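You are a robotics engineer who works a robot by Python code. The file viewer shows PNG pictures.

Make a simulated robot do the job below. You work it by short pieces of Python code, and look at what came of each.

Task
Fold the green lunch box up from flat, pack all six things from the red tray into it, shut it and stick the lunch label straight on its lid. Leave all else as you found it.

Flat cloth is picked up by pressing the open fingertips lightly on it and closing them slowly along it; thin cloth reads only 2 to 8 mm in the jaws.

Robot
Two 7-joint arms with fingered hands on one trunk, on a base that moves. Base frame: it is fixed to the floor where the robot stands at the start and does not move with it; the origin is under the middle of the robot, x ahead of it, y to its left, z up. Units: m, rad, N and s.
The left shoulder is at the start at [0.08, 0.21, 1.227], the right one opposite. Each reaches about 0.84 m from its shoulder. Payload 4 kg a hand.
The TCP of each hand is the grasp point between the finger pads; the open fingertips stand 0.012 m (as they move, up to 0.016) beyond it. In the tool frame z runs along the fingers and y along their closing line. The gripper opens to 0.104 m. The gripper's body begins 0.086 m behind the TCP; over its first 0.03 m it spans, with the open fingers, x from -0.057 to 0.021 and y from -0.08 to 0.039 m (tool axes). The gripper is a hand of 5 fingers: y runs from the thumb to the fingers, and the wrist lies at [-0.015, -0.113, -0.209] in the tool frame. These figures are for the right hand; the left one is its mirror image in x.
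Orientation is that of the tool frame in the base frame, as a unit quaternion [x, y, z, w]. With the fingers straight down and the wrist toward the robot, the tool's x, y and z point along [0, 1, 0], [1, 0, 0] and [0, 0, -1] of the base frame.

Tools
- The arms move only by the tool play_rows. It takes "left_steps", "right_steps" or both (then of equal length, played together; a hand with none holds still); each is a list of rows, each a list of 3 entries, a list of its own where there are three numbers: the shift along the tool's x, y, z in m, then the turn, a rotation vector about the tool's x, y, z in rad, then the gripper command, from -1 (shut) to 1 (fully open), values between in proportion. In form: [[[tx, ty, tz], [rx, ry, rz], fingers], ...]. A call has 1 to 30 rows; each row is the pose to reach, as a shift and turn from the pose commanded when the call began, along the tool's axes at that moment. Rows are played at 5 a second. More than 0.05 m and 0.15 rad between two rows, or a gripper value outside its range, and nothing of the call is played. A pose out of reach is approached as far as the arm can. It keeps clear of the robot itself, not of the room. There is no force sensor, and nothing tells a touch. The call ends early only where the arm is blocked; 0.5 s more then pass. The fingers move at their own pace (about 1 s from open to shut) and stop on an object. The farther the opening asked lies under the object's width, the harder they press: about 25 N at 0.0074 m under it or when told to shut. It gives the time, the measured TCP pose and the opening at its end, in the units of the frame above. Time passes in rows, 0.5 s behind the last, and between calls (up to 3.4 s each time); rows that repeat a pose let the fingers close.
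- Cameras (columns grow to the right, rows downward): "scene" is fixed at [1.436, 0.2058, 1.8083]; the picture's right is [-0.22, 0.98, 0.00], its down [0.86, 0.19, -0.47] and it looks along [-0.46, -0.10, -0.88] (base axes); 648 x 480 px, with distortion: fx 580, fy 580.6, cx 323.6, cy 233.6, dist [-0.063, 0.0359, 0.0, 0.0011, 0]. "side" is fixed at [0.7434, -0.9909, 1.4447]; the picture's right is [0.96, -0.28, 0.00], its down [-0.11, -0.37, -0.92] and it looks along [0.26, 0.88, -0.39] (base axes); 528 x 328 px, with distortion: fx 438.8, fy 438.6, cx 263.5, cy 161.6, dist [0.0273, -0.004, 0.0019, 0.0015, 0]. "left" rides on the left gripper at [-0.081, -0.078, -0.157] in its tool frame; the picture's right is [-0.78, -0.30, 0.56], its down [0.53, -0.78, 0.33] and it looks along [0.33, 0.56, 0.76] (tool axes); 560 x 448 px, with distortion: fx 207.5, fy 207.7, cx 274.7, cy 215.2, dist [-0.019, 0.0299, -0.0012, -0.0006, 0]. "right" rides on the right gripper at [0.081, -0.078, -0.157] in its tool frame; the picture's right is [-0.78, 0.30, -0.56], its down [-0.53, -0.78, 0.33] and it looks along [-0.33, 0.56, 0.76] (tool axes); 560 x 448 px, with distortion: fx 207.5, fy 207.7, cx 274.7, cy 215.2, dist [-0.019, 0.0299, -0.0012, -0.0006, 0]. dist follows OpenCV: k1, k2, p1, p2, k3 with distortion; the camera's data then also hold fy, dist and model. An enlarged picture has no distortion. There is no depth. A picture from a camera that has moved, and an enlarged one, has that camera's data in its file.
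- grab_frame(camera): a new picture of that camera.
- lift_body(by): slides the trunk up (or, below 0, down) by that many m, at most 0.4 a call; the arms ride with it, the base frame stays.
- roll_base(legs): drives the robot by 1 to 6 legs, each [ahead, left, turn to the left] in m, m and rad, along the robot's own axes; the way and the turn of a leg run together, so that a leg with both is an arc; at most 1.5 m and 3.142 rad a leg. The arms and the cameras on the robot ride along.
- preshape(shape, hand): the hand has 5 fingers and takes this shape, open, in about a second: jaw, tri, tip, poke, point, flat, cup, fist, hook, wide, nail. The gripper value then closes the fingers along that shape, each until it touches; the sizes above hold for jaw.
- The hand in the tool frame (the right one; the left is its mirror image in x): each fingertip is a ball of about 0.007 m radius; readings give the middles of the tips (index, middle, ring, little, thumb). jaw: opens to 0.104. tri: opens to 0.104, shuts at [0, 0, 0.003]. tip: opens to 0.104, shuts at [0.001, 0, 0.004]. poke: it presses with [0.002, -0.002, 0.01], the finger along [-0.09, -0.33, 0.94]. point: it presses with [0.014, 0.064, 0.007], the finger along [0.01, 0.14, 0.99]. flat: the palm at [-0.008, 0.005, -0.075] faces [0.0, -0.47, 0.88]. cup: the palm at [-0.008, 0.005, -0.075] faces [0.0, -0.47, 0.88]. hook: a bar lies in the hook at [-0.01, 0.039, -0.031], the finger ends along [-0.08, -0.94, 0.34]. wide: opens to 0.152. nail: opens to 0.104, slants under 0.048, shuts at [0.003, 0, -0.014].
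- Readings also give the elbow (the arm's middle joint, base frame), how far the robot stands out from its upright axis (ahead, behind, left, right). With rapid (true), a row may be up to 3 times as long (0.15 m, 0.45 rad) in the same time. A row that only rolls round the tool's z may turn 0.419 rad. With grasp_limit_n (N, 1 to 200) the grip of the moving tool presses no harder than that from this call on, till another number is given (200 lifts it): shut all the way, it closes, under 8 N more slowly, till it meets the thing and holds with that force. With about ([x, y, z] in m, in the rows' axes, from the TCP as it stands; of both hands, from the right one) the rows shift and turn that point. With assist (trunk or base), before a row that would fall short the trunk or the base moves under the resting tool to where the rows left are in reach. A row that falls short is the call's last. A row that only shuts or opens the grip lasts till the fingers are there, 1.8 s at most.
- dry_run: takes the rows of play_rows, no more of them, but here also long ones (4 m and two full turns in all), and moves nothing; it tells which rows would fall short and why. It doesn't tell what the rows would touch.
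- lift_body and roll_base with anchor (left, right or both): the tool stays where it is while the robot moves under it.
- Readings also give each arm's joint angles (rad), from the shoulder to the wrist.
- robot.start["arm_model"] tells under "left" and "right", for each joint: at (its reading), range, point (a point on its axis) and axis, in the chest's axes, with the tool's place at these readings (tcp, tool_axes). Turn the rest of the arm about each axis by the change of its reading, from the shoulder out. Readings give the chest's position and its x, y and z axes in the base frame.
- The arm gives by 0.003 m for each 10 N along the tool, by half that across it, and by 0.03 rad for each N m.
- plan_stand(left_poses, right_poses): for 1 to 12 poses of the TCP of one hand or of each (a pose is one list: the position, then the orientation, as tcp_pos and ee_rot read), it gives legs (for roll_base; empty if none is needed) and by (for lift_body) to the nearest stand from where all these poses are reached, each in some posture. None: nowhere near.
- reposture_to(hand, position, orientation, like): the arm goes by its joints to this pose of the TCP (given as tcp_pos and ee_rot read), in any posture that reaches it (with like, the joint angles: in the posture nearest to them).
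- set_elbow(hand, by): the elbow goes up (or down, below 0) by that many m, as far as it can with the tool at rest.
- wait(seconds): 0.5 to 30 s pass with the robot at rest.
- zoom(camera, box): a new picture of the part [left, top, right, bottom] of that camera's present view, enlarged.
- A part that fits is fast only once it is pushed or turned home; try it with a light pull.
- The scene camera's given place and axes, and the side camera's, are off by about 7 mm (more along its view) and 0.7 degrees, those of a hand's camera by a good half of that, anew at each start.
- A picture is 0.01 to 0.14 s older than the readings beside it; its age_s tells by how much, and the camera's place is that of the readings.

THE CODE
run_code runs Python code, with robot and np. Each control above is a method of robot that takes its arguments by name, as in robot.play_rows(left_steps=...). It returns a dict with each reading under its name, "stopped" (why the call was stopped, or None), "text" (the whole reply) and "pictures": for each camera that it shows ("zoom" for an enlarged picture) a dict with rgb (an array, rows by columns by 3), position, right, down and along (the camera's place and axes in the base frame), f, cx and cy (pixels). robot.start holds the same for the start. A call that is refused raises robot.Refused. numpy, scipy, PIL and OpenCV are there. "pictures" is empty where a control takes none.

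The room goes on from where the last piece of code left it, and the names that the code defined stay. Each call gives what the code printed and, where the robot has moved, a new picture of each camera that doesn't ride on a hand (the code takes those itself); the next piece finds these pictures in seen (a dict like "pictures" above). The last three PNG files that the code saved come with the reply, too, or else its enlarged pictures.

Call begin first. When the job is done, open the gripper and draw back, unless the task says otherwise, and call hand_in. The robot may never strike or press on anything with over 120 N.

Request:
begin()

```text
The code runs in /workdir/runs/start0.
time_s: 0.0
left_tcp_pos: [0.4648, 0.1533, 1.0219]
left_ee_rot: [0.707, 0.707, 0.0, 0.0]
left_opening: 0.1039
left_shape: jaw
left_fingertips: [[-0.0056, 0.0588, 0.0033], [0.0111, 0.0588, 0.0039], [0.0284, 0.0605, 0.0005], [0.0431, 0.0574, -0.0186], [0.0006, -0.0593, 0.0026]]
left_joint angles: [-0.089, 0.555, -0.075, 2.073, -0.066, -1.986, 0.119]
left_elbow: [0.2216, 0.1968, 0.9612]
right_tcp_pos: [0.4992, -0.2341, 1.0327]
right_ee_rot: [0.707, 0.708, 0.0, -0.001]
right_opening: 0.1039
right_shape: jaw
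right_fingertips: [[0.006, 0.0581, 0.0029], [-0.0111, 0.0587, 0.0042], [-0.0286, 0.0593, 0.0004], [-0.0425, 0.058, -0.0193], [-0.0002, -0.0586, 0.0024]]
right_joint angles: [0.33, 0.668, -0.246, 1.941, 0.215, -1.93, 0.063]
right_elbow: [0.2401, -0.2725, 0.9786]
trunk travel left (down, up): [-0.602, 0.238]
robot x, y, heading: [-0.0028, 0.0023, 0.001]
stands out: [0.576, 0.27, 0.28, 0.323]
chest position: [0.0036, -0.0006, 1.227]
chest axes: [[1.0, 0.0, -0.0025], [0.0, 1.0, 0.0003], [0.0025, -0.0003, 1.0]]
at 0 s; pictures: scene, side
```

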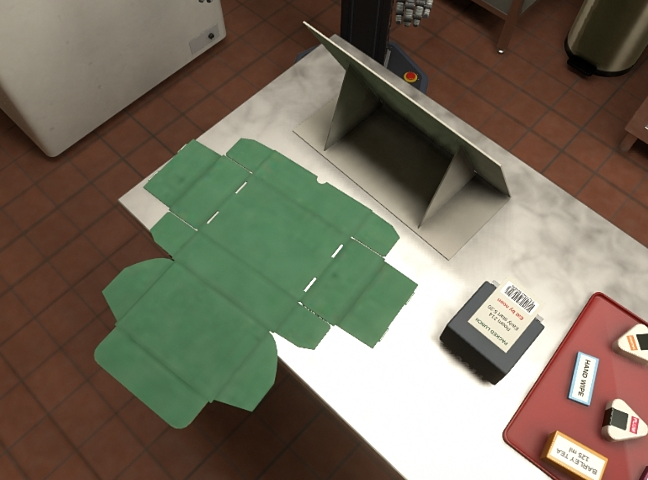

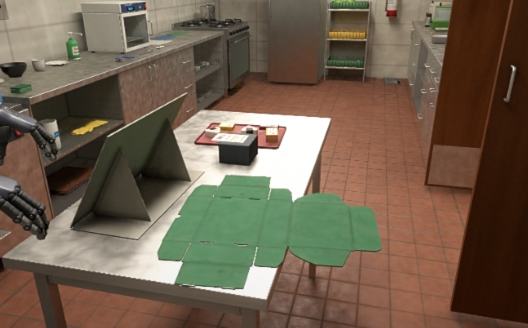

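```python
import numpy as np, cv2
from PIL import Image
print(robot.start.keys())
print(robot.start['arm_model'])
for k,v in robot.start['pictures'].items():
    print(k,{a:b for a,b in v.items() if a!='rgb'})
def save(p,name):
    Image.fromarray(p['rgb']).save(name)
l=robot.grab_frame(camera='left'); r=robot.grab_frame(camera='right')
save(l['pictures']['left'],'l.png'); save(r['pictures']['right'],'r.png')
z=robot.zoom(camera='scene',box=[80,120,430,440]); save(z['pictures']['zoom'],'z.png')
print(z['text'])
```

```text
dict_keys(['stopped', 'text', 'time_s', 'left_tcp_pos', 'left_ee_rot', 'left_opening', 'left_shape', 'left_fingertips', 'left_joint angles', 'left_elbow', 'right_tcp_pos', 'right_ee_rot', 'right_opening', 'right_shape', 'right_fingertips', 'right_joint angles', 'right_elbow', 'trunk travel left (down, up)', 'robot x, y, heading', 'stands out', 'chest position', 'chest axes', 'pictures', 'arm_model'])
{'left': {'at': [-0.08901, 0.55432, -0.07487, 2.07415, -0.06597, -1.98671, 0.11903], 'range': [[-1.8675, 1.8675], [-1.15192, 2.16421], [-2.56563, 2.56563], [0.03491, 2.56563], [-2.86234, 2.86234], [-2.00713, 2.00713], [-3.00197, 3.00197]], 'point': [[0.0768, 0.2104, 0.0702], [0.077, 0.2104, 0.0002], [0.1243, 0.2061, -0.0762], [0.2181, 0.1992, -0.265], [0.2468, 0.1911, -0.1716], [0.3445, 0.169, 0.0061], [0.3869, 0.169, -0.0496]], 'axis': [[-0.0025, 0.0003, 1.0], [-0.0889, -0.996, 0.0001], [-0.5264, 0.0471, 0.8489], [-0.1519, -0.9876, -0.0394], [-0.4789, 0.1084, -0.8712], [-0.0946, -0.9929, -0.0716], [-0.6049, 0.0002, 0.7963]], 'slides': [False, False, False, False, False, False, False], 'tcp': [0.4588, 0.1539, -0.2026], 'tool_axes': [[0.0, 1.0, -0.0003], [1.0, 0.0, 0.0039], [0.0039, -0.0003, -1.0]]}, 'right': {'at': [0.32917, 0.66811, -0.24592, 1.94046, 0.21555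, -1.93016, 0.06196], 'range': [[-1.8675, 1.8675], [-1.15192, 2.16421], [-2.56563, 2.56563], [0.03491, 2.56563], [-2.86234, 2.86234], [-2.00713, 2.00713], [-3.00197, 3.00197]], 'point': [[0.0768, -0.2096, 0.0704], [0.077, -0.2096, 0.0004], [0.1299, -0.2277, -0.0702], [0.2375, -0.2695, -0.2467], [0.2717, -0.26, -0.1553], [0.3801, -0.2482, 0.0171], [0.4225, -0.2482, -0.0387]], 'axis': [[0.0025, -0.0003, -1.0], [-0.3232, -0.9463, -0.0005], [0.5882, -0.2005, -0.7835], [-0.133, -0.9796, 0.1508], [0.5313, 0.058, 0.8452], [0.049, -0.9981, 0.0376], [0.605, -0.0003, -0.7962]], 'slides': [False, False, False, False, False, False, False], 'tcp': [0.4944, -0.2333, -0.1917], 'tool_axes': [[0.0003, 1.0, -0.0001], [1.0, -0.0003, 0.004], [0.004, -0.0001, -1.0]]}}
scene {'position': array([1.436 , 0.2058, 1.8083]), 'right': array([-0.219 ,  0.9757,  0.    ]), 'down': array([ 0.8627,  0.1936, -0.4671]), 'along': array([-0.4558, -0.1023, -0.8842]), 'f': 580.0, 'cx': 323.6, 'cy': 233.6, 'fy': 580.6, 'dist': array([-0.063 ,  0.0359,  0.    ,  0.0011,  0.    ]), 'model': 'radial', 'age_s': 0.061}
right {'position': array([ 0.4212, -0.1526,  1.19  ]), 'right': array([ 0.2959, -0.776 ,  0.5569]), 'down': array([-0.7768, -0.5348, -0.3323]), 'along': array([ 0.5558, -0.3343, -0.7611]), 'f': 207.5, 'cx': 274.7, 'cy': 215.2, 'fy': 207.7, 'dist': array([-0.019 ,  0.0299, -0.0012, -0.0006,  0.    ]), 'model': 'radial', 'age_s': 0.034}
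left {'position': array([0.3862, 0.0719, 1.1792]), 'right': array([-0.2971, -0.7755, -0.557 ]), 'down': array([-0.776 ,  0.536 , -0.3323]), 'along': array([ 0.5564,  0.3336, -0.761 ]), 'f': 207.5, 'cx': 274.7, 'cy': 215.2, 'fy': 207.7, 'dist': array([-0.019 ,  0.0299, -0.0012, -0.0006,  0.    ]), 'model': 'radial', 'age_s': 0.028}
side {'position': array([ 0.7434, -0.9909,  1.4447]), 'right': array([ 0.9588, -0.2842,  0.    ]), 'down': array([-0.1097, -0.3702, -0.9225]), 'along': array([ 0.2622,  0.8844, -0.3861]), 'f': 438.8, 'cx': 263.5, 'cy': 161.6, 'fy': 438.6, 'dist': array([ 0.0273, -0.004 ,  0.0019,  0.0015,  0.    ]), 'model': 'radial', 'age_s': 0.053}
1.48 times; it has an f, cx and cy of its own
at 0 s; pictures: l.png, r.png, z.png
```

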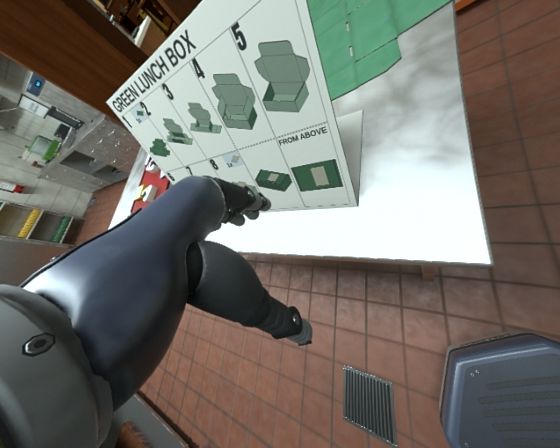

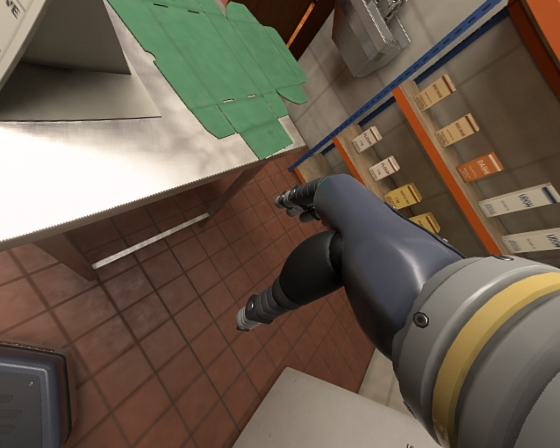

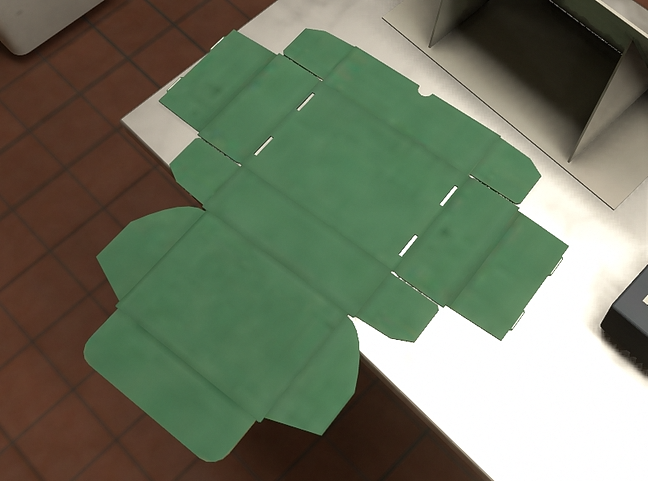

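```python
z=robot.zoom(camera='left',box=[100,0,380,224]); save(z['pictures']['zoom'],'z1.png')
z=robot.zoom(camera='side',box=[140,160,400,310]); save(z['pictures']['zoom'],'z2.png')
z=robot.zoom(camera='scene',box=[420,260,648,480]); save(z['pictures']['zoom'],'z3.png')
```

```text
at 0 s; pictures: z1.png, z2.png, z3.png
```

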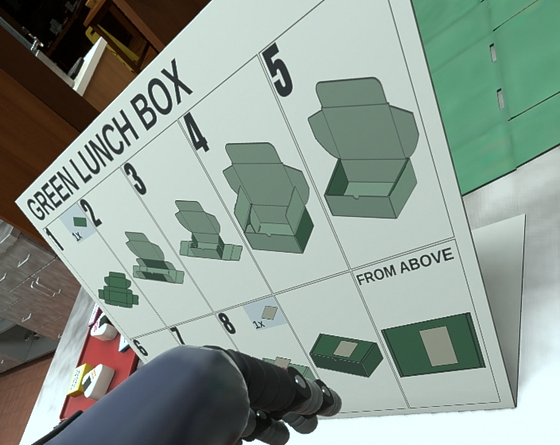

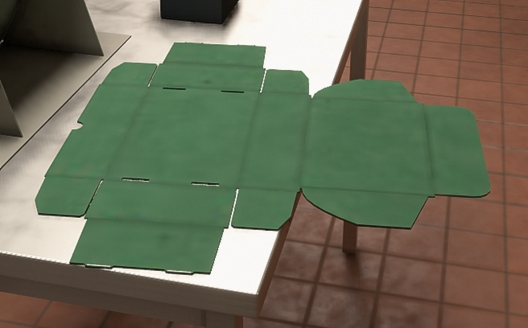

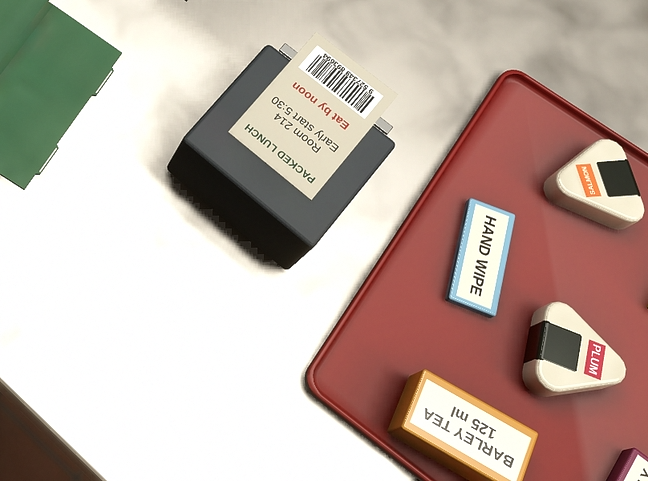

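```python
from scipy.spatial.transform import Rotation as Rot
np.set_printoptions(precision=4,suppress=True,linewidth=160)
def K(p): return np.array([[p['f'],0,p['cx']],[0,p.get('fy',p['f']),p['cy']],[0,0,1.]])
def Dd(p): return np.array(p['dist'],float) if p.get('dist') is not None else np.zeros(5)
def Rc(p): return np.array([p['right'],p['down'],p['along']],float)
def ray(p,uv):
    n=cv2.undistortPointsIter(np.array([[uv]],float),K(p),Dd(p),None,None,(3,100,1e-9))[0,0]
    d=Rc(p).T@np.array([n[0],n[1],1.]); return np.array(p['position'],float),d/np.linalg.norm(d)
def proj(p,X):
    X=np.atleast_2d(np.array(X,float)); c=(X-p['position'])@Rc(p).T
    uv,_=cv2.projectPoints(c,np.zeros(3),np.zeros(3),K(p),Dd(p)); return uv[:,0]
def onz(p,uv,z):
    o,d=ray(p,uv); return o+d*(z-o[2])/d[2]
def tri(*obs):
    A=np.zeros((3,3));b=np.zeros(3);rs=[]
    for p,uv in obs:
        o,d=ray(p,uv);M=np.eye(3)-np.outer(d,d);A+=M;b+=M@o;rs.append((o,M))
    X=np.linalg.solve(A,b); return X,[round(float(np.linalg.norm(M@(X-o))),4) for o,M in rs]
def zoom(cam,box,name=None):
    p=robot.zoom(camera=cam,box=list(box))['pictures']['zoom']
    if name: save(p,name)
    return p
def grab(cam,name=None):
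    p=robot.grab_frame(camera=cam)['pictures'][cam]
    if name: save(p,name)
    return p
S0=robot.start['pictures']['scene']; D0=robot.start['pictures']['side']
zs=zoom('scene',[80,120,430,440]); zd=zoom('side',[140,160,400,310])
print({a:b for a,b in zs.items() if a!='rgb'})
pairs={'tablecorner':((121,121),(258,294)),'innerR1':((159,102),(211,274)),'innerR2':((235,30),(69,263)),'innerL1':((501,340),(265,46)),'innerL2':((568,245),(174,42)),'notch':((425,95),(80,125)),'lidhingeR':((204,209),(301,189)),'lidhingeL':((351,315),(311,95))}
for k,(a,b) in pairs.items(): print(k,tri((zs,a),(zd,b)))
```

```text
{'position': array([1.436 , 0.2058, 1.8083]), 'right': array([-0.219 ,  0.9757,  0.    ]), 'down': array([ 0.8627,  0.1936, -0.4671]), 'along': array([-0.4558, -0.1023, -0.8842]), 'f': 859.3, 'cx': 428.2, 'cy': 170.2, 'age_s': 0.061}
tablecorner (array([ 0.9546, -0.3118,  0.8465]), [0.0026, 0.0026])
innerR1 (array([ 0.9169, -0.2726,  0.8491]), [0.0031, 0.0031])
innerR2 (array([ 0.7807, -0.2134,  0.8478]), [0.0041, 0.0041])
innerL1 (array([1.1335, 0.2266, 0.8555]), [0.0063, 0.0063])
innerL2 (array([0.9997, 0.2839, 0.8539]), [0.0065, 0.0065])
notch (array([0.8259, 0.0676, 0.8493]), [0.0061, 0.0061])
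lidhingeR (array([ 1.0538, -0.1601,  0.8537]), [0.0031, 0.0031])
lidhingeL (array([1.1447, 0.0519, 0.8563]), [0.0041, 0.0041])
at 0 s; pictures: 008_zoom.png, 009_zoom.png
```

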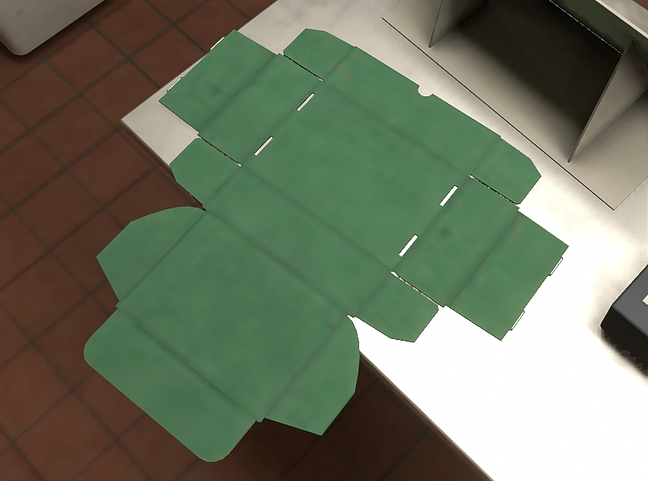

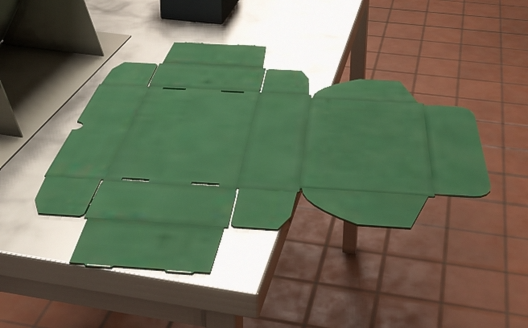

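```python
def ortho(p,z,x0,x1,y0,y1,res,name=None,grid=0.05,T=None,ret=False):
    # top view: x up, y left. T: 4x4 local->base
    xs=np.arange(x1,x0,-res); ys=np.arange(y1,y0,-res)
    X,Y=np.meshgrid(xs,ys,indexing='ij'); P=np.stack([X,Y,np.full_like(X,z)],-1).reshape(-1,3)
    if T is not None: P=P@T[:3,:3].T+T[:3,3]
    c=(P-p['position'])@Rc(p).T
    bad=c[:,2]<0.01; c[bad,2]=1
    x=c[:,0]/c[:,2];y=c[:,1]/c[:,2];d=Dd(p);r2=x*x+y*y; bad|=r2>3.5
    k=1+d[0]*r2+d[1]*r2*r2
    xd=x*k+2*d[2]*x*y+d[3]*(r2+2*x*x); yd=y*k+d[2]*(r2+2*y*y)+2*d[3]*x*y
    u=p['f']*xd+p['cx'];v=p.get('fy',p['f'])*yd+p['cy'];u[bad]=-10
    im=cv2.remap(p['rgb'],u.reshape(X.shape).astype(np.float32),v.reshape(X.shape).astype(np.float32),cv2.INTER_CUBIC)
    raw=im.copy()
    if grid:
        ov=im.copy()
        for g in np.arange(np.ceil(x0/grid)*grid,x1,grid):
            r=int(round((x1-g)/res)); cv2.line(ov,(0,r),(im.shape[1],r),(255,255,0),1)
        for g in np.arange(np.ceil(y0/grid)*grid,y1,grid):
            r=int(round((y1-g)/res)); cv2.line(ov,(r,0),(r,im.shape[0]),(255,255,0),1)
        im=cv2.addWeighted(ov,0.35,im,0.65,0)
        for g in np.arange(np.ceil(x0/grid)*grid,x1,grid):
            r=int(round((x1-g)/res)); cv2.putText(im,'%.2f'%g,(0,r-2),0,0.35,(0,160,255),1)
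        for g in np.arange(np.ceil(y0/grid)*grid,y1,grid):
            r=int(round((y1-g)/res)); cv2.putText(im,'%.2f'%g,(r+1,10),0,0.35,(0,160,255),1)
    if name: Image.fromarray(im).save(name)
    return raw if ret else im
ortho(S0,0.85,0.4,1.6,-0.5,0.9,0.0014,'o.png',grid=0.1)
ortho(D0,0.85,0.4,1.8,-0.5,1.3,0.0018,'o2.png',grid=0.1);
```

```text
at 0 s; pictures: o.png, o2.png
```

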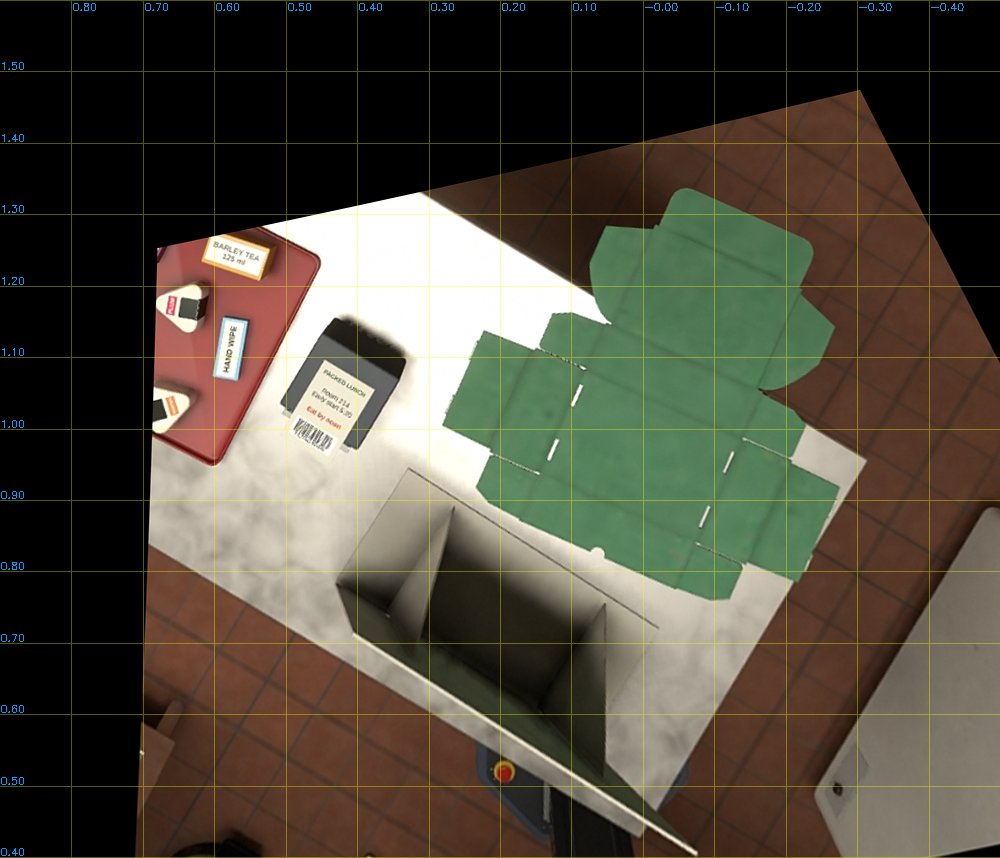

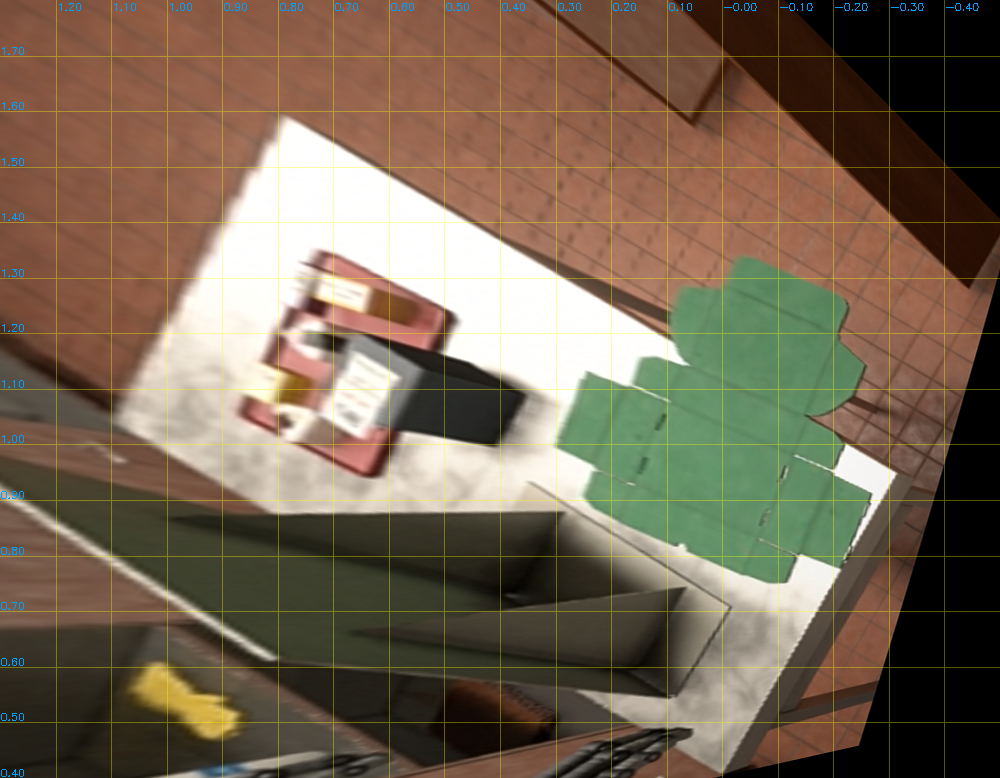

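```python
L0=robot.start['pictures']['left']; R0=robot.start['pictures']['right']
print('card top R',tri((S0,(303,22)),(D0,(103,139))))
print('card top L',tri((S0,(505,169)),(D0,(188,94))))
print('card bot L',onz(S0,(510,197),0.85), 'base',onz(S0,(447,260),0.85),onz(S0,(293,131),0.85),onz(D0,(138,240),0.85),onz(D0,(72,228),0.85))
print('freezer',onz(S0,(52,156),0),onz(S0,(226,36),0))
print('bin',onz(S0,(600,70),0),'leg',onz(S0,(501,52),0),'cab',onz(S0,(621,148),0))
print('side: locker',onz(D0,(452,312),0),onz(D0,(528,328),0),onz(D0,(425,184),0),onz(D0,(476,190),0))
print('table legs',onz(D0,(312,279),0))
print('tablecorners',onz(S0,(118,201),0.85),onz(S0,(333,36),0.85),onz(D0,(331,118),.85),onz(D0,(205,111),.85))
print('rack',onz(R0,(297,175),0),onz(R0,(440,240),0), 'freezer',onz(R0,(287,368),0.85))
zoom('scene',[0,0,324,240],'a.png');zoom('scene',[324,0,648,240],'b.png');
```

```text
card top R (array([ 0.6686, -0.0002,  1.1052]), [0.0088, 0.0088])
card top L (array([0.9044, 0.3624, 1.1071]), [0.0065, 0.0065])
card bot L [0.7842 0.4308 0.85  ] base [0.9458 0.3271 0.85  ] [ 0.7222 -0.0192  0.85  ] [ 0.71   -0.0188  0.85  ] [0.5496 0.0884 0.85  ]
freezer [ 0.4035 -1.0991  0.    ] [-0.3498 -0.6301  0.    ]
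bin [-0.5121  0.9626  0.    ] leg [-0.5183  0.5442  0.    ] cab [-0.1154  1.0406  0.    ]
side: locker [2.0508 0.3288 0.    ] [2.3065 0.1532 0.    ] [2.7719 1.5519 0.    ] [3.0667 1.3608 0.    ]
table legs [1.517  0.7337 0.    ]
tablecorners [ 0.9597 -0.3106  0.85  ] [0.4369 0.0035 0.85  ] [1.5925 0.7816 0.85  ] [1.056  1.0615 0.85  ]
rack [ 1.8002 -0.7397  0.    ] [ 2.7506 -3.5469  0.    ] freezer [ 0.4211 -0.4236  0.85  ]
at 0 s; pictures: a.png, b.png
```

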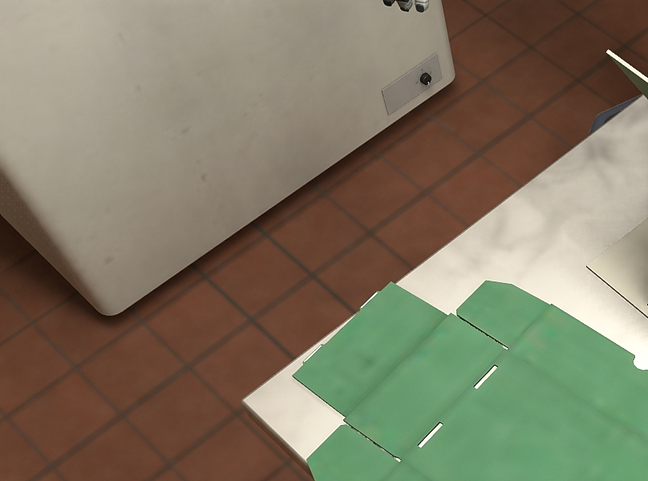

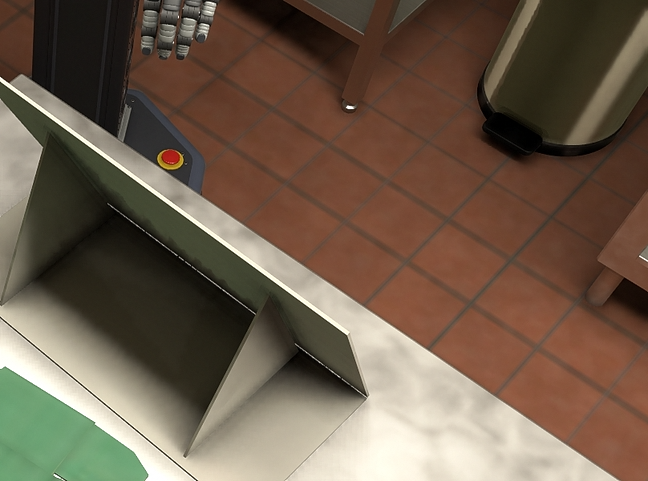

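```python
def Tz(x,y,z,a):
    T=np.eye(4);T[:3,:3]=Rot.from_euler('z',a).as_matrix();T[:3,3]=[x,y,z];return T
def mosaic(cam,z,x0,x1,y0,y1,res,T,name,grid=0.02,n=(2,2)):
    p=grab(cam); H,W=p['rgb'].shape[:2]; out=None
    xs=np.linspace(x0,x1,n[0]+1);ys=np.linspace(y0,y1,n[1]+1)
    for i in range(n[0]):
        for j in range(n[1]):
            c=np.array([[a,b,z,1] for a in xs[i:i+2] for b in ys[j:j+2]])@T.T
            uv=proj(p,c[:,:3]); lo=np.maximum(uv.min(0)-4,0);hi=np.minimum(uv.max(0)+4,[W,H])
            q=zoom(cam,[int(lo[0]),int(lo[1]),int(hi[0]),int(hi[1])])
            im=ortho(q,z,x0,x1,y0,y1,res,grid=0,T=T)
            if out is None: out=np.zeros_like(im)
            r0,r1=int((x1-xs[i+1])/res),int((x1-xs[i])/res)+1;c0,c1=int((y1-ys[j+1])/res),int((y1-ys[j])/res)+1
            out[r0:r1,c0:c1]=im[r0:r1,c0:c1]
    im=out.copy()
    if grid:
        for g in np.arange(np.ceil(x0/grid)*grid,x1,grid):
            r=int(round((x1-g)/res)); cv2.line(im,(0,r),(12,r),(255,255,0),1);cv2.putText(im,'%d'%round(g*1000),(13,r+3),0,0.33,(255,255,0),1)
        for g in np.arange(np.ceil(y0/grid)*grid,y1,grid):
            r=int(round((y1-g)/res)); cv2.line(im,(r,0),(r,12),(255,255,0),1);cv2.putText(im,'%d'%round(g*1000),(r-10,22),0,0.33,(255,255,0),1)
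    Image.fromarray(im).save(name); return out
TB=Tz(0.958,0.005,0,np.radians(-23.3))
m=mosaic('scene',0.852,-0.17,0.39,-0.3,0.3,0.0005,TB,'m.png',n=(3,3))
g=cv2.cvtColor(m,cv2.COLOR_RGB2GRAY).astype(float); e=np.clip((g-cv2.GaussianBlur(g,(0,0),12))*12+128,0,255).astype(np.uint8); Image.fromarray(e).save('e.png')
```

```text
at 0 s; pictures: m.png, e.png
```

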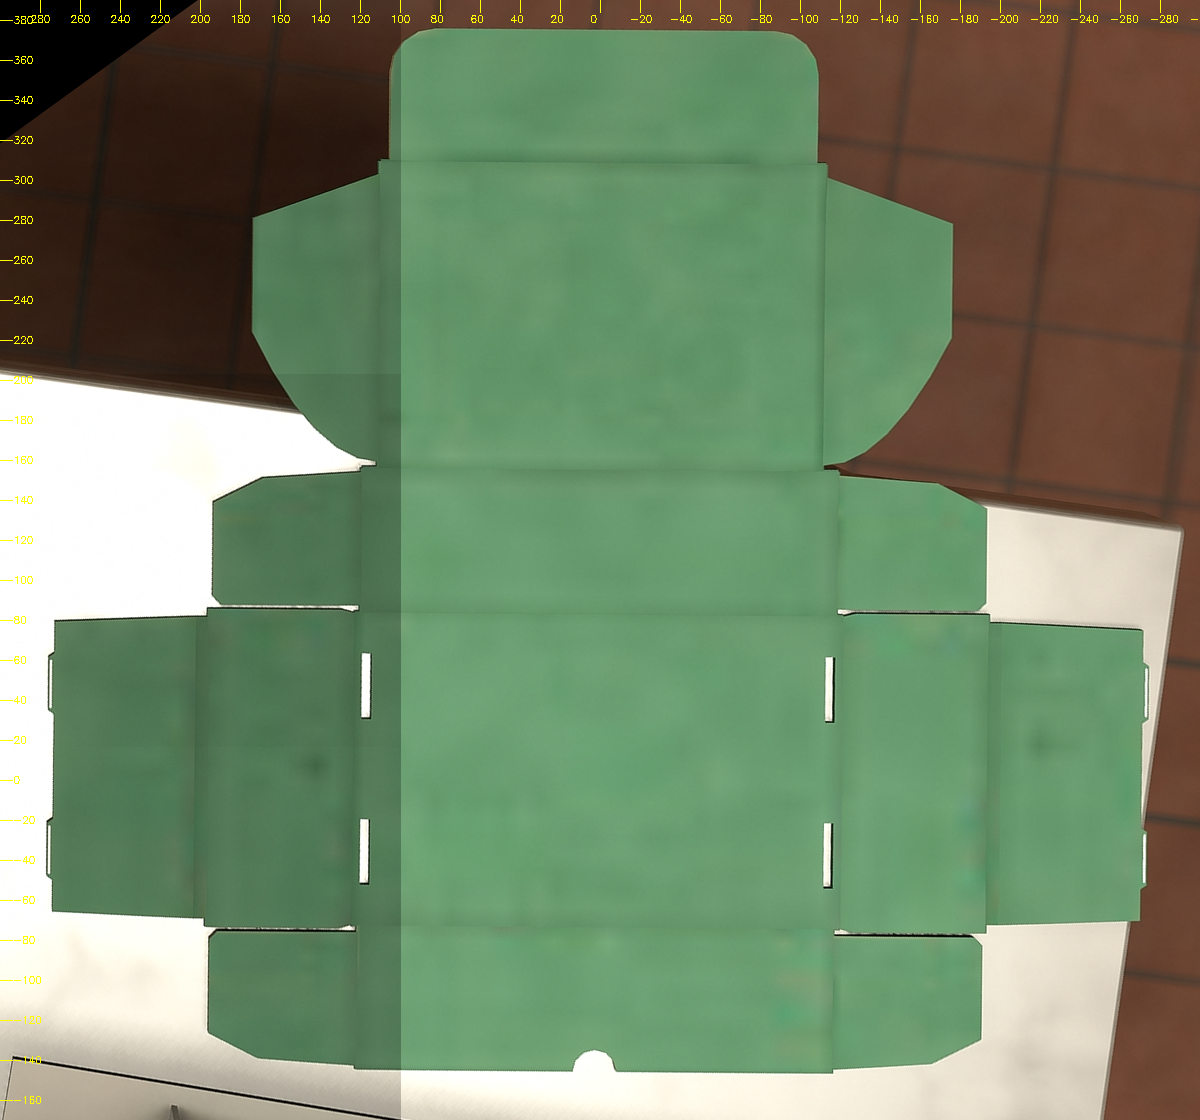

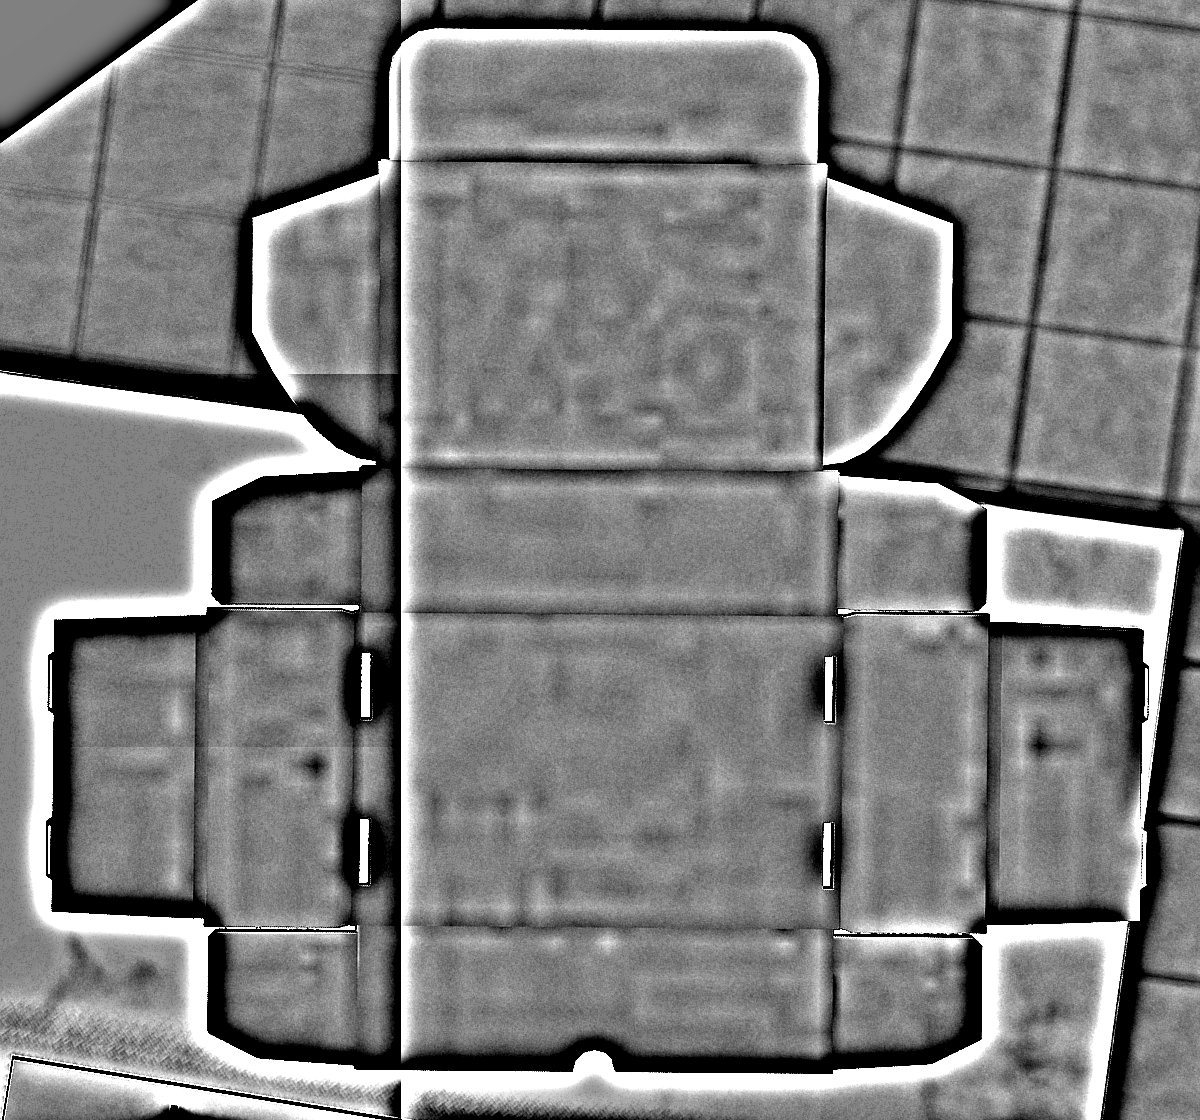

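```python
import time
from scipy.spatial.transform import Slerp
ST={'r':robot.start}; cmd={}; grip={'left':1.0,'right':1.0}
def meas(h,r=None):
    r=r or ST['r']; return np.array(r[h+'_tcp_pos'],float),Rot.from_quat(r[h+'_ee_rot']).as_matrix()
def sync(hs=('left','right')):
    for h in hs: cmd[h]=meas(h)
sync()
def upd(r):
    if 'left_tcp_pos' in r: ST['r']=r
    if r.get('stopped'): print('STOPPED:',r['stopped'])
    return r
def interp(p0,R0,p1,R1,n):
    rv=Rot.from_matrix(R0.T@R1).as_rotvec()
    return [(p0+(p1-p0)*t,R0@Rot.from_rotvec(rv*t).as_matrix()) for t in np.arange(1,n+1)/n]
def nsteps(p0,R0,p1,R1,v,w):
    return max(1,int(np.ceil(max(np.linalg.norm(p1-p0)/v,Rot.from_matrix(R0.T@R1).magnitude()/w)-1e-6)))
def rows(h,poses,base=None):
    p0,R0=base or cmd[h]
    return [[(R0.T@(q[0]-p0)).tolist(),Rot.from_matrix(R0.T@q[1]).as_rotvec().tolist(),float(q[2] if len(q)>2 and q[2] is not None else grip[h])] for q in poses]
def play(left=None,right=None,chunk=20,**kw):
    P={h:list(x) for h,x in (('left',left),('right',right)) if x}
    n=max(len(x) for x in P.values())
    for h in P: P[h]+= [P[h][-1]]*(n-len(P[h]))
    k=int(np.ceil(n/chunk)); ch=int(np.ceil(n/k))
    for i in range(0,n,ch):
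        a={h+'_steps':rows(h,P[h][i:i+ch]) for h in P}
        r=upd(robot.play_rows(**a,**kw))
        for h in P:
            q=P[h][i:i+ch][-1]; cmd[h]=(np.array(q[0]),np.array(q[1])); grip[h]=a[h+'_steps'][-1][2]
        if r.get('stopped'):
            print(r['text'][:500]); sync(list(P)); return False
    return True
def line(h,p=None,R=None,g=None,v=0.03,w=0.12,start=None):
    p0,R0=(start or cmd[h])[:2]; p=p0 if p is None else np.array(p,float); R=R0 if R is None else R
    return [(a,b,g) for a,b in interp(p0,R0,p,R,nsteps(p0,R0,p,R,v,w))]
def move(h,p=None,R=None,g=None,v=0.03,w=0.12,**kw):
    return play(**{h:line(h,p,R,g,v,w)},**kw)
def dry(h,poses):
    r=robot.dry_run(**{h+'_steps':rows(h,poses)}); return r['text']
def st():
    r=ST['r']; print('t',r['time_s'],'base',r['robot x, y, heading'],'chest',r['chest position'])
    for h in ('left','right'):
        p,R=meas(h); print(h,p,'err',(p-cmd[h][0])*1000,'rot err',round(Rot.from_matrix(cmd[h][1].T@R).magnitude(),3),'open',r[h+'_opening'],'q',r[h+'_joint angles'],'elb',r[h+'_elbow'])
RD=np.array([[0,1,0],[1,0,0],[0,0,-1.]])
def Rz(d): return Rot.from_euler('z',d,degrees=True).as_matrix()
def Rx(d): return Rot.from_euler('x',d,degrees=True).as_matrix()
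def Ry(d): return Rot.from_euler('y',d,degrees=True).as_matrix()
r=upd(robot.lift_body(by=0.2)); sync(); print(r['text'])
ok=move('left',[0.42,0.36,1.22],Rz(-25)@RD); st()
p=grab('left','l.png')
```

```text
time_s: 3.0
left_tcp_pos: [0.4642, 0.1541, 1.2213]
left_ee_rot: [0.707, 0.707, 0.0, 0.0]
left_opening: 0.1039
left_shape: jaw
left_fingertips: [[-0.0056, 0.0588, 0.0033], [0.0111, 0.0588, 0.0039], [0.0284, 0.0605, 0.0005], [0.0431, 0.0574, -0.0186], [0.0006, -0.0593, 0.0026]]
left_joint angles: [-0.089, 0.555, -0.075, 2.075, -0.066, -1.99, 0.119]
left_elbow: [0.2222, 0.1986, 1.1618]
right_tcp_pos: [0.4988, -0.2355, 1.232]
right_ee_rot: [0.707, 0.708, 0.0, -0.001]
right_opening: 0.1039
right_shape: jaw
right_fingertips: [[0.006, 0.0581, 0.0029], [-0.0111, 0.0587, 0.0042], [-0.0286, 0.0593, 0.0004], [-0.0425, 0.058, -0.0193], [-0.0002, -0.0586, 0.0024]]
right_joint angles: [0.328, 0.67, -0.243, 1.941, 0.216, -1.934, 0.061]
right_elbow: [0.24, -0.2691, 1.178]
trunk travel left (down, up): [-0.802, 0.038]
robot x, y, heading: [-0.0028, 0.0023, 0.001]
stands out: [0.576, 0.27, 0.28, 0.323]
chest position: [0.0041, -0.0015, 1.4262]
chest axes: [[1.0, 0.0, -0.0026], [0.0, 1.0, 0.0004], [0.0026, -0.0004, 1.0]]
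t 5.8 base [-0.0028, 0.0023, 0.001] chest [0.0034, 0.0007, 1.4272]
left [0.4182 0.3591 1.2202] err [-1.8 -0.9  0.2] rot err 0.002 open 0.1039 q [0.935, 0.656, -0.267, 1.894, 0.843, -2.021, -0.553] elb [0.1733, 0.3494, 1.1776]
right [ 0.5    -0.2331  1.2329] err [1.2 2.4 0.9] rot err 0.0 open 0.1039 q [0.326, 0.668, -0.244, 1.939, 0.215, -1.932, 0.063] elb [0.2424, -0.268, 1.18]
at 6 s; pictures: scene, side, l.png
```

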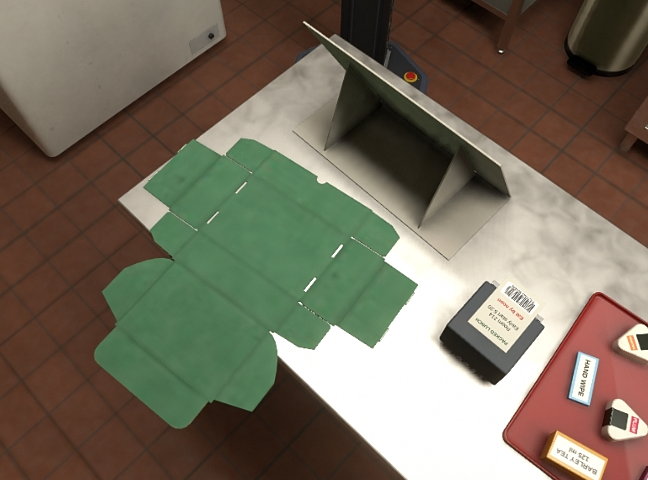

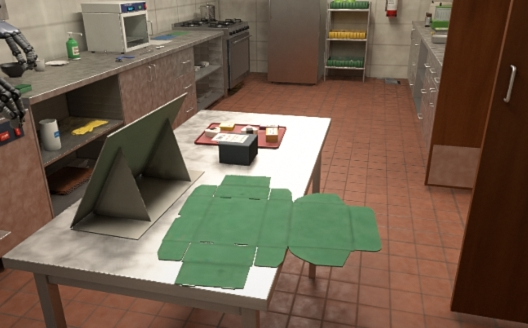

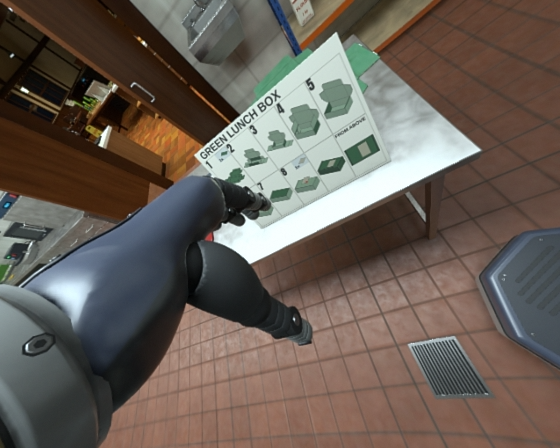

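```python
ok=move('left',[0.40,0.47,1.12],Rz(-10)@RD); st()
p=grab('left','l.png')
c=np.array([[0.55,0.088,0.85],[0.784,0.431,0.85],[0.669,0,1.106],[0.904,0.362,1.107]])
ex=(c[2]+c[3]-c[0]-c[1]);ex/=np.linalg.norm(ex);ey=c[1]+c[3]-c[0]-c[2];ey-=ex*(ex@ey);ey/=np.linalg.norm(ey)
T=np.eye(4);T[:3,:3]=np.array([ex,ey,np.cross(ex,ey)]).T;T[:3,3]=c.mean(0)
mosaic('left',0,-0.17,0.17,-0.24,0.24,0.0004,T,'card.png',grid=0,n=(2,3));
```

```text
t 7.4 base [-0.0028, 0.0023, 0.001] chest [0.0032, 0.0006, 1.4274]
left [0.3986 0.4692 1.1196] err [-1.4 -0.8 -0.4] rot err 0.004 open 0.1039 q [1.243, 0.496, -0.372, 1.676, 0.737, -1.707, -0.784] elb [0.1137, 0.3302, 1.1527]
right [ 0.5001 -0.2332  1.2329] err [1.3 2.3 0.9] rot err 0.0 open 0.1039 q [0.326, 0.668, -0.244, 1.939, 0.215, -1.93, 0.063] elb [0.2424, -0.268, 1.18]
at 7 s; pictures: scene, side, l.png, card.png
```

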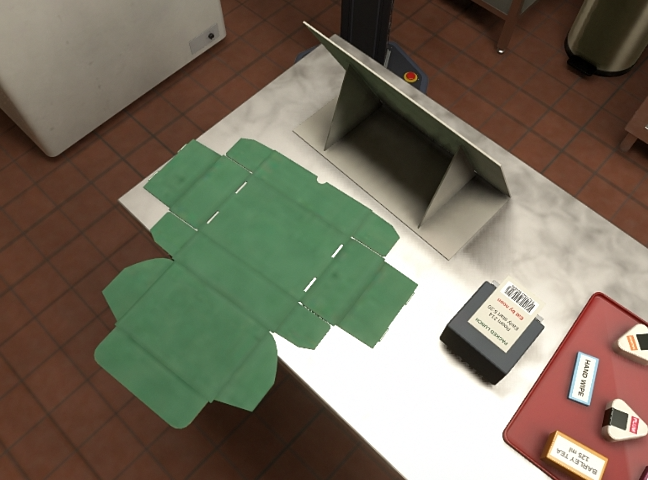

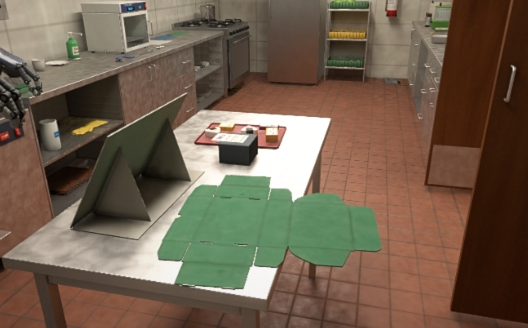

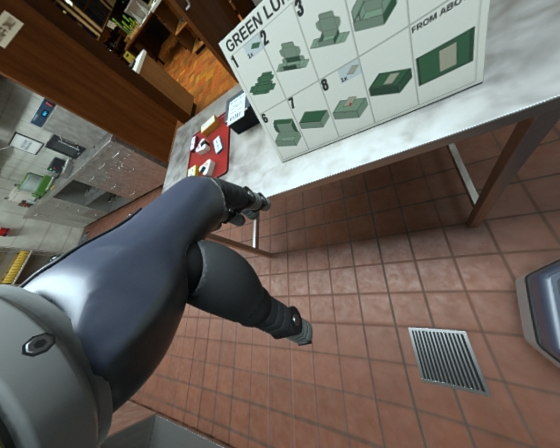

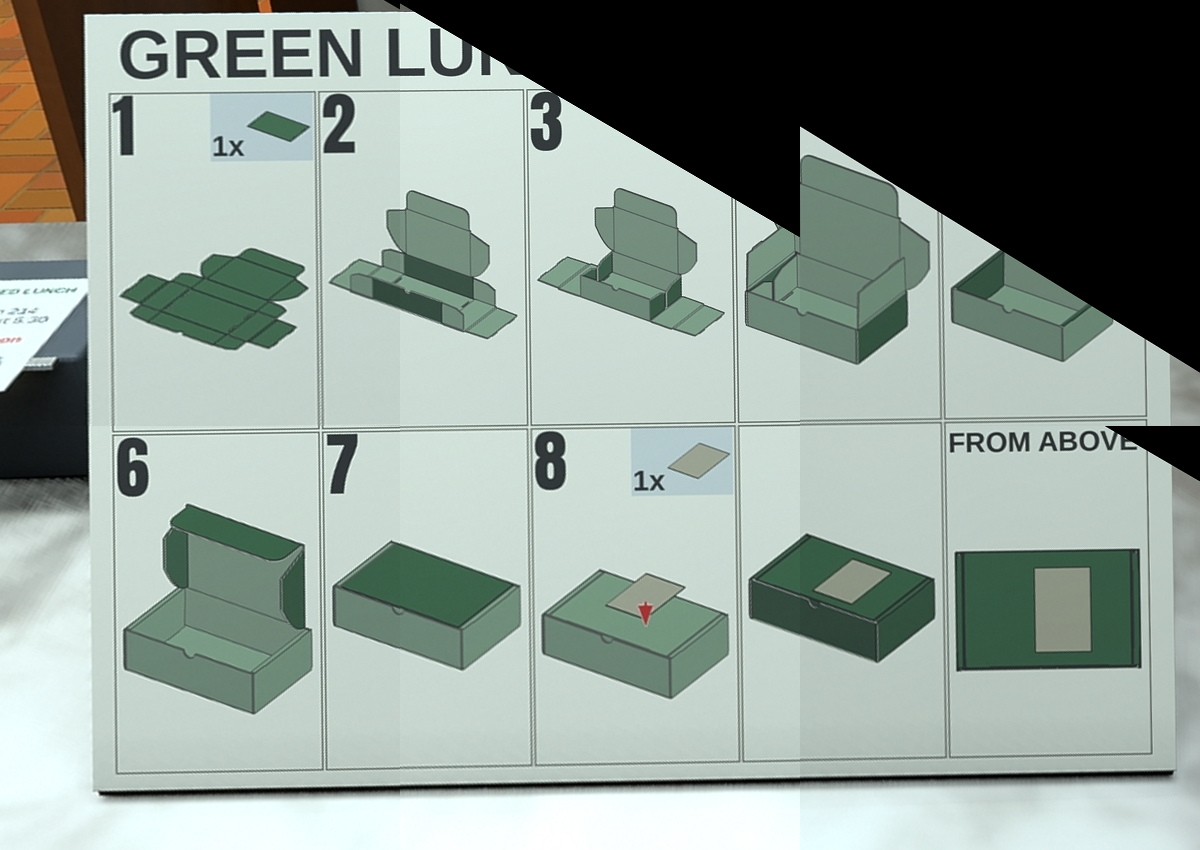

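```python
mosaic('left',0,-0.12,-0.03,-0.235,-0.05,0.0002,T,'card.png',grid=0,n=(1,2));
zoom('left',[170,85,280,195],'a.png');
ok=move('left',[0.45,0.30,1.25],Rz(10)@RD)
ok=move('right',[0.50,-0.25,1.35],Rz(0)@Ry(-35)@RD); st()
p=grab('right','r.png')
```

```text
t 11.8 base [-0.0028, 0.0023, 0.001] chest [0.0032, 0.0004, 1.4269]
left [0.4497 0.2988 1.2528] err [-0.3 -1.2  2.8] rot err 0.002 open 0.1039 q [0.789, 0.747, -0.543, 2.086, 0.45, -2.018, 0.274] elb [0.2089, 0.3528, 1.1929]
right [ 0.4995 -0.2469  1.351 ] err [-0.5  3.1  1. ] rot err 0.004 open 0.1039 q [0.389, 0.585, -0.15, 2.286, 0.274, -1.595, 0.0] elb [0.2138, -0.2686, 1.1629]
at 12 s; pictures: scene, side, card.png, a.png, r.png
```

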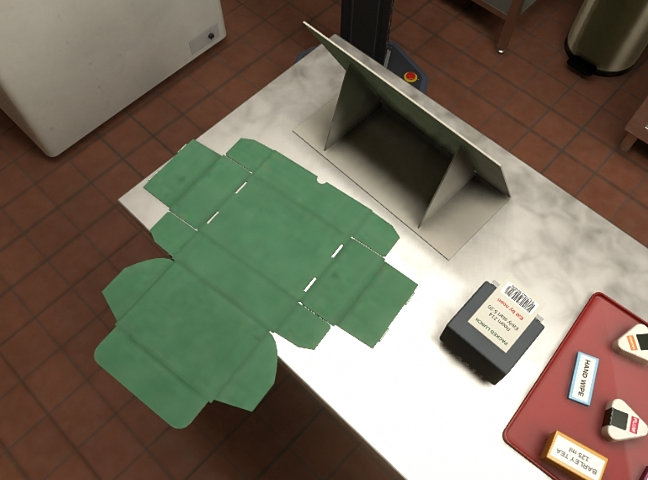

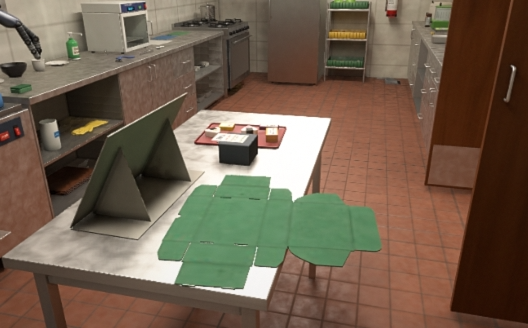

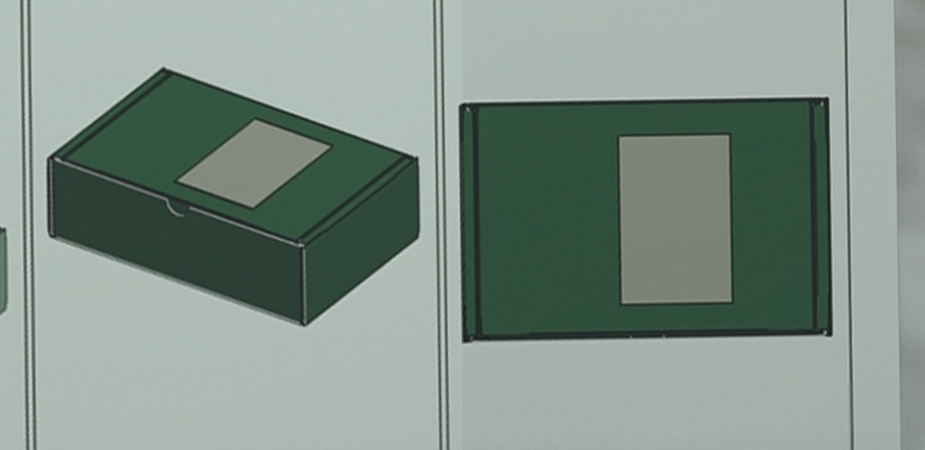

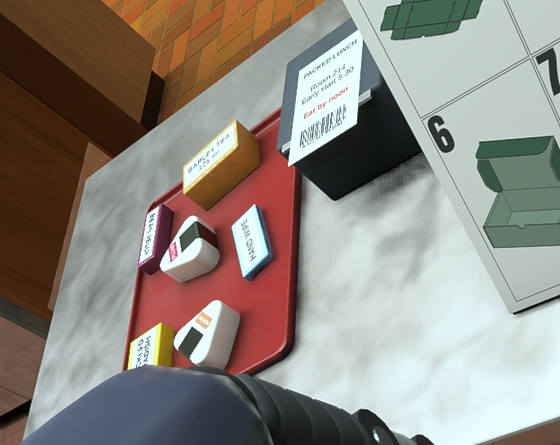

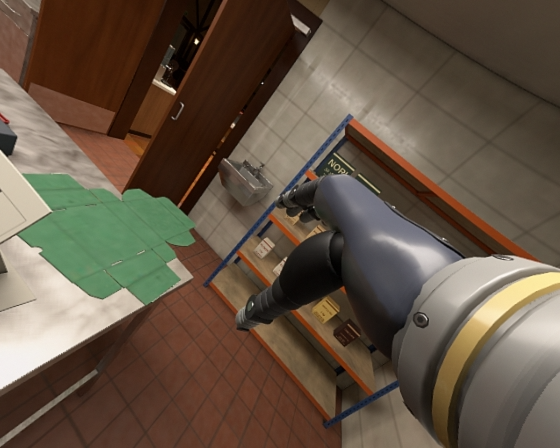

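```python
TA=np.radians(-31.0); TT=Tz(0,0,0,TA); 
def mn(P): return (np.linalg.inv(TT)@np.r_[P,1])[:3]
for k,uv in {'rackL':(206,286),'rackR':(329,425),'doorhinge':(186,222),'leg':(96,372),'wallcorner':(342,446)}.items(): print(k,mn(onz(p,uv,0)))
for P in [(0.9597,-0.3106,0),(0.4369,0.0035,0),(1.5925,0.7816,0),(1.056,1.0615,0),(0.4035,-1.0991,0),(-0.3498,-0.6301,0),(2.0508,0.3288,0),(2.3065,0.1532,0)]: print(mn(np.array(P)))
ortho(p,0,-0.5,3,-1.6,2.0,0.004,'o.png',grid=0.25,T=TT);
```

```text
rackL [1.8794 0.3509 0.    ]
rackR [ 1.9227 -1.146   0.    ]
doorhinge [2.2822 1.1113 0.    ]
leg [0.9919 0.2974 0.    ]
wallcorner [ 1.8934 -1.2777  0.    ]
[0.9826 0.228  0.    ]
[0.3727 0.228  0.    ]
[0.9625 1.4902 0.    ]
[0.3585 1.4538 0.    ]
[ 0.9119 -0.7343  0.    ]
[ 0.0247 -0.7203  0.    ]
[1.5885 1.3381 0.    ]
[1.8982 1.3193 0.    ]
at 12 s; pictures: o.png
```

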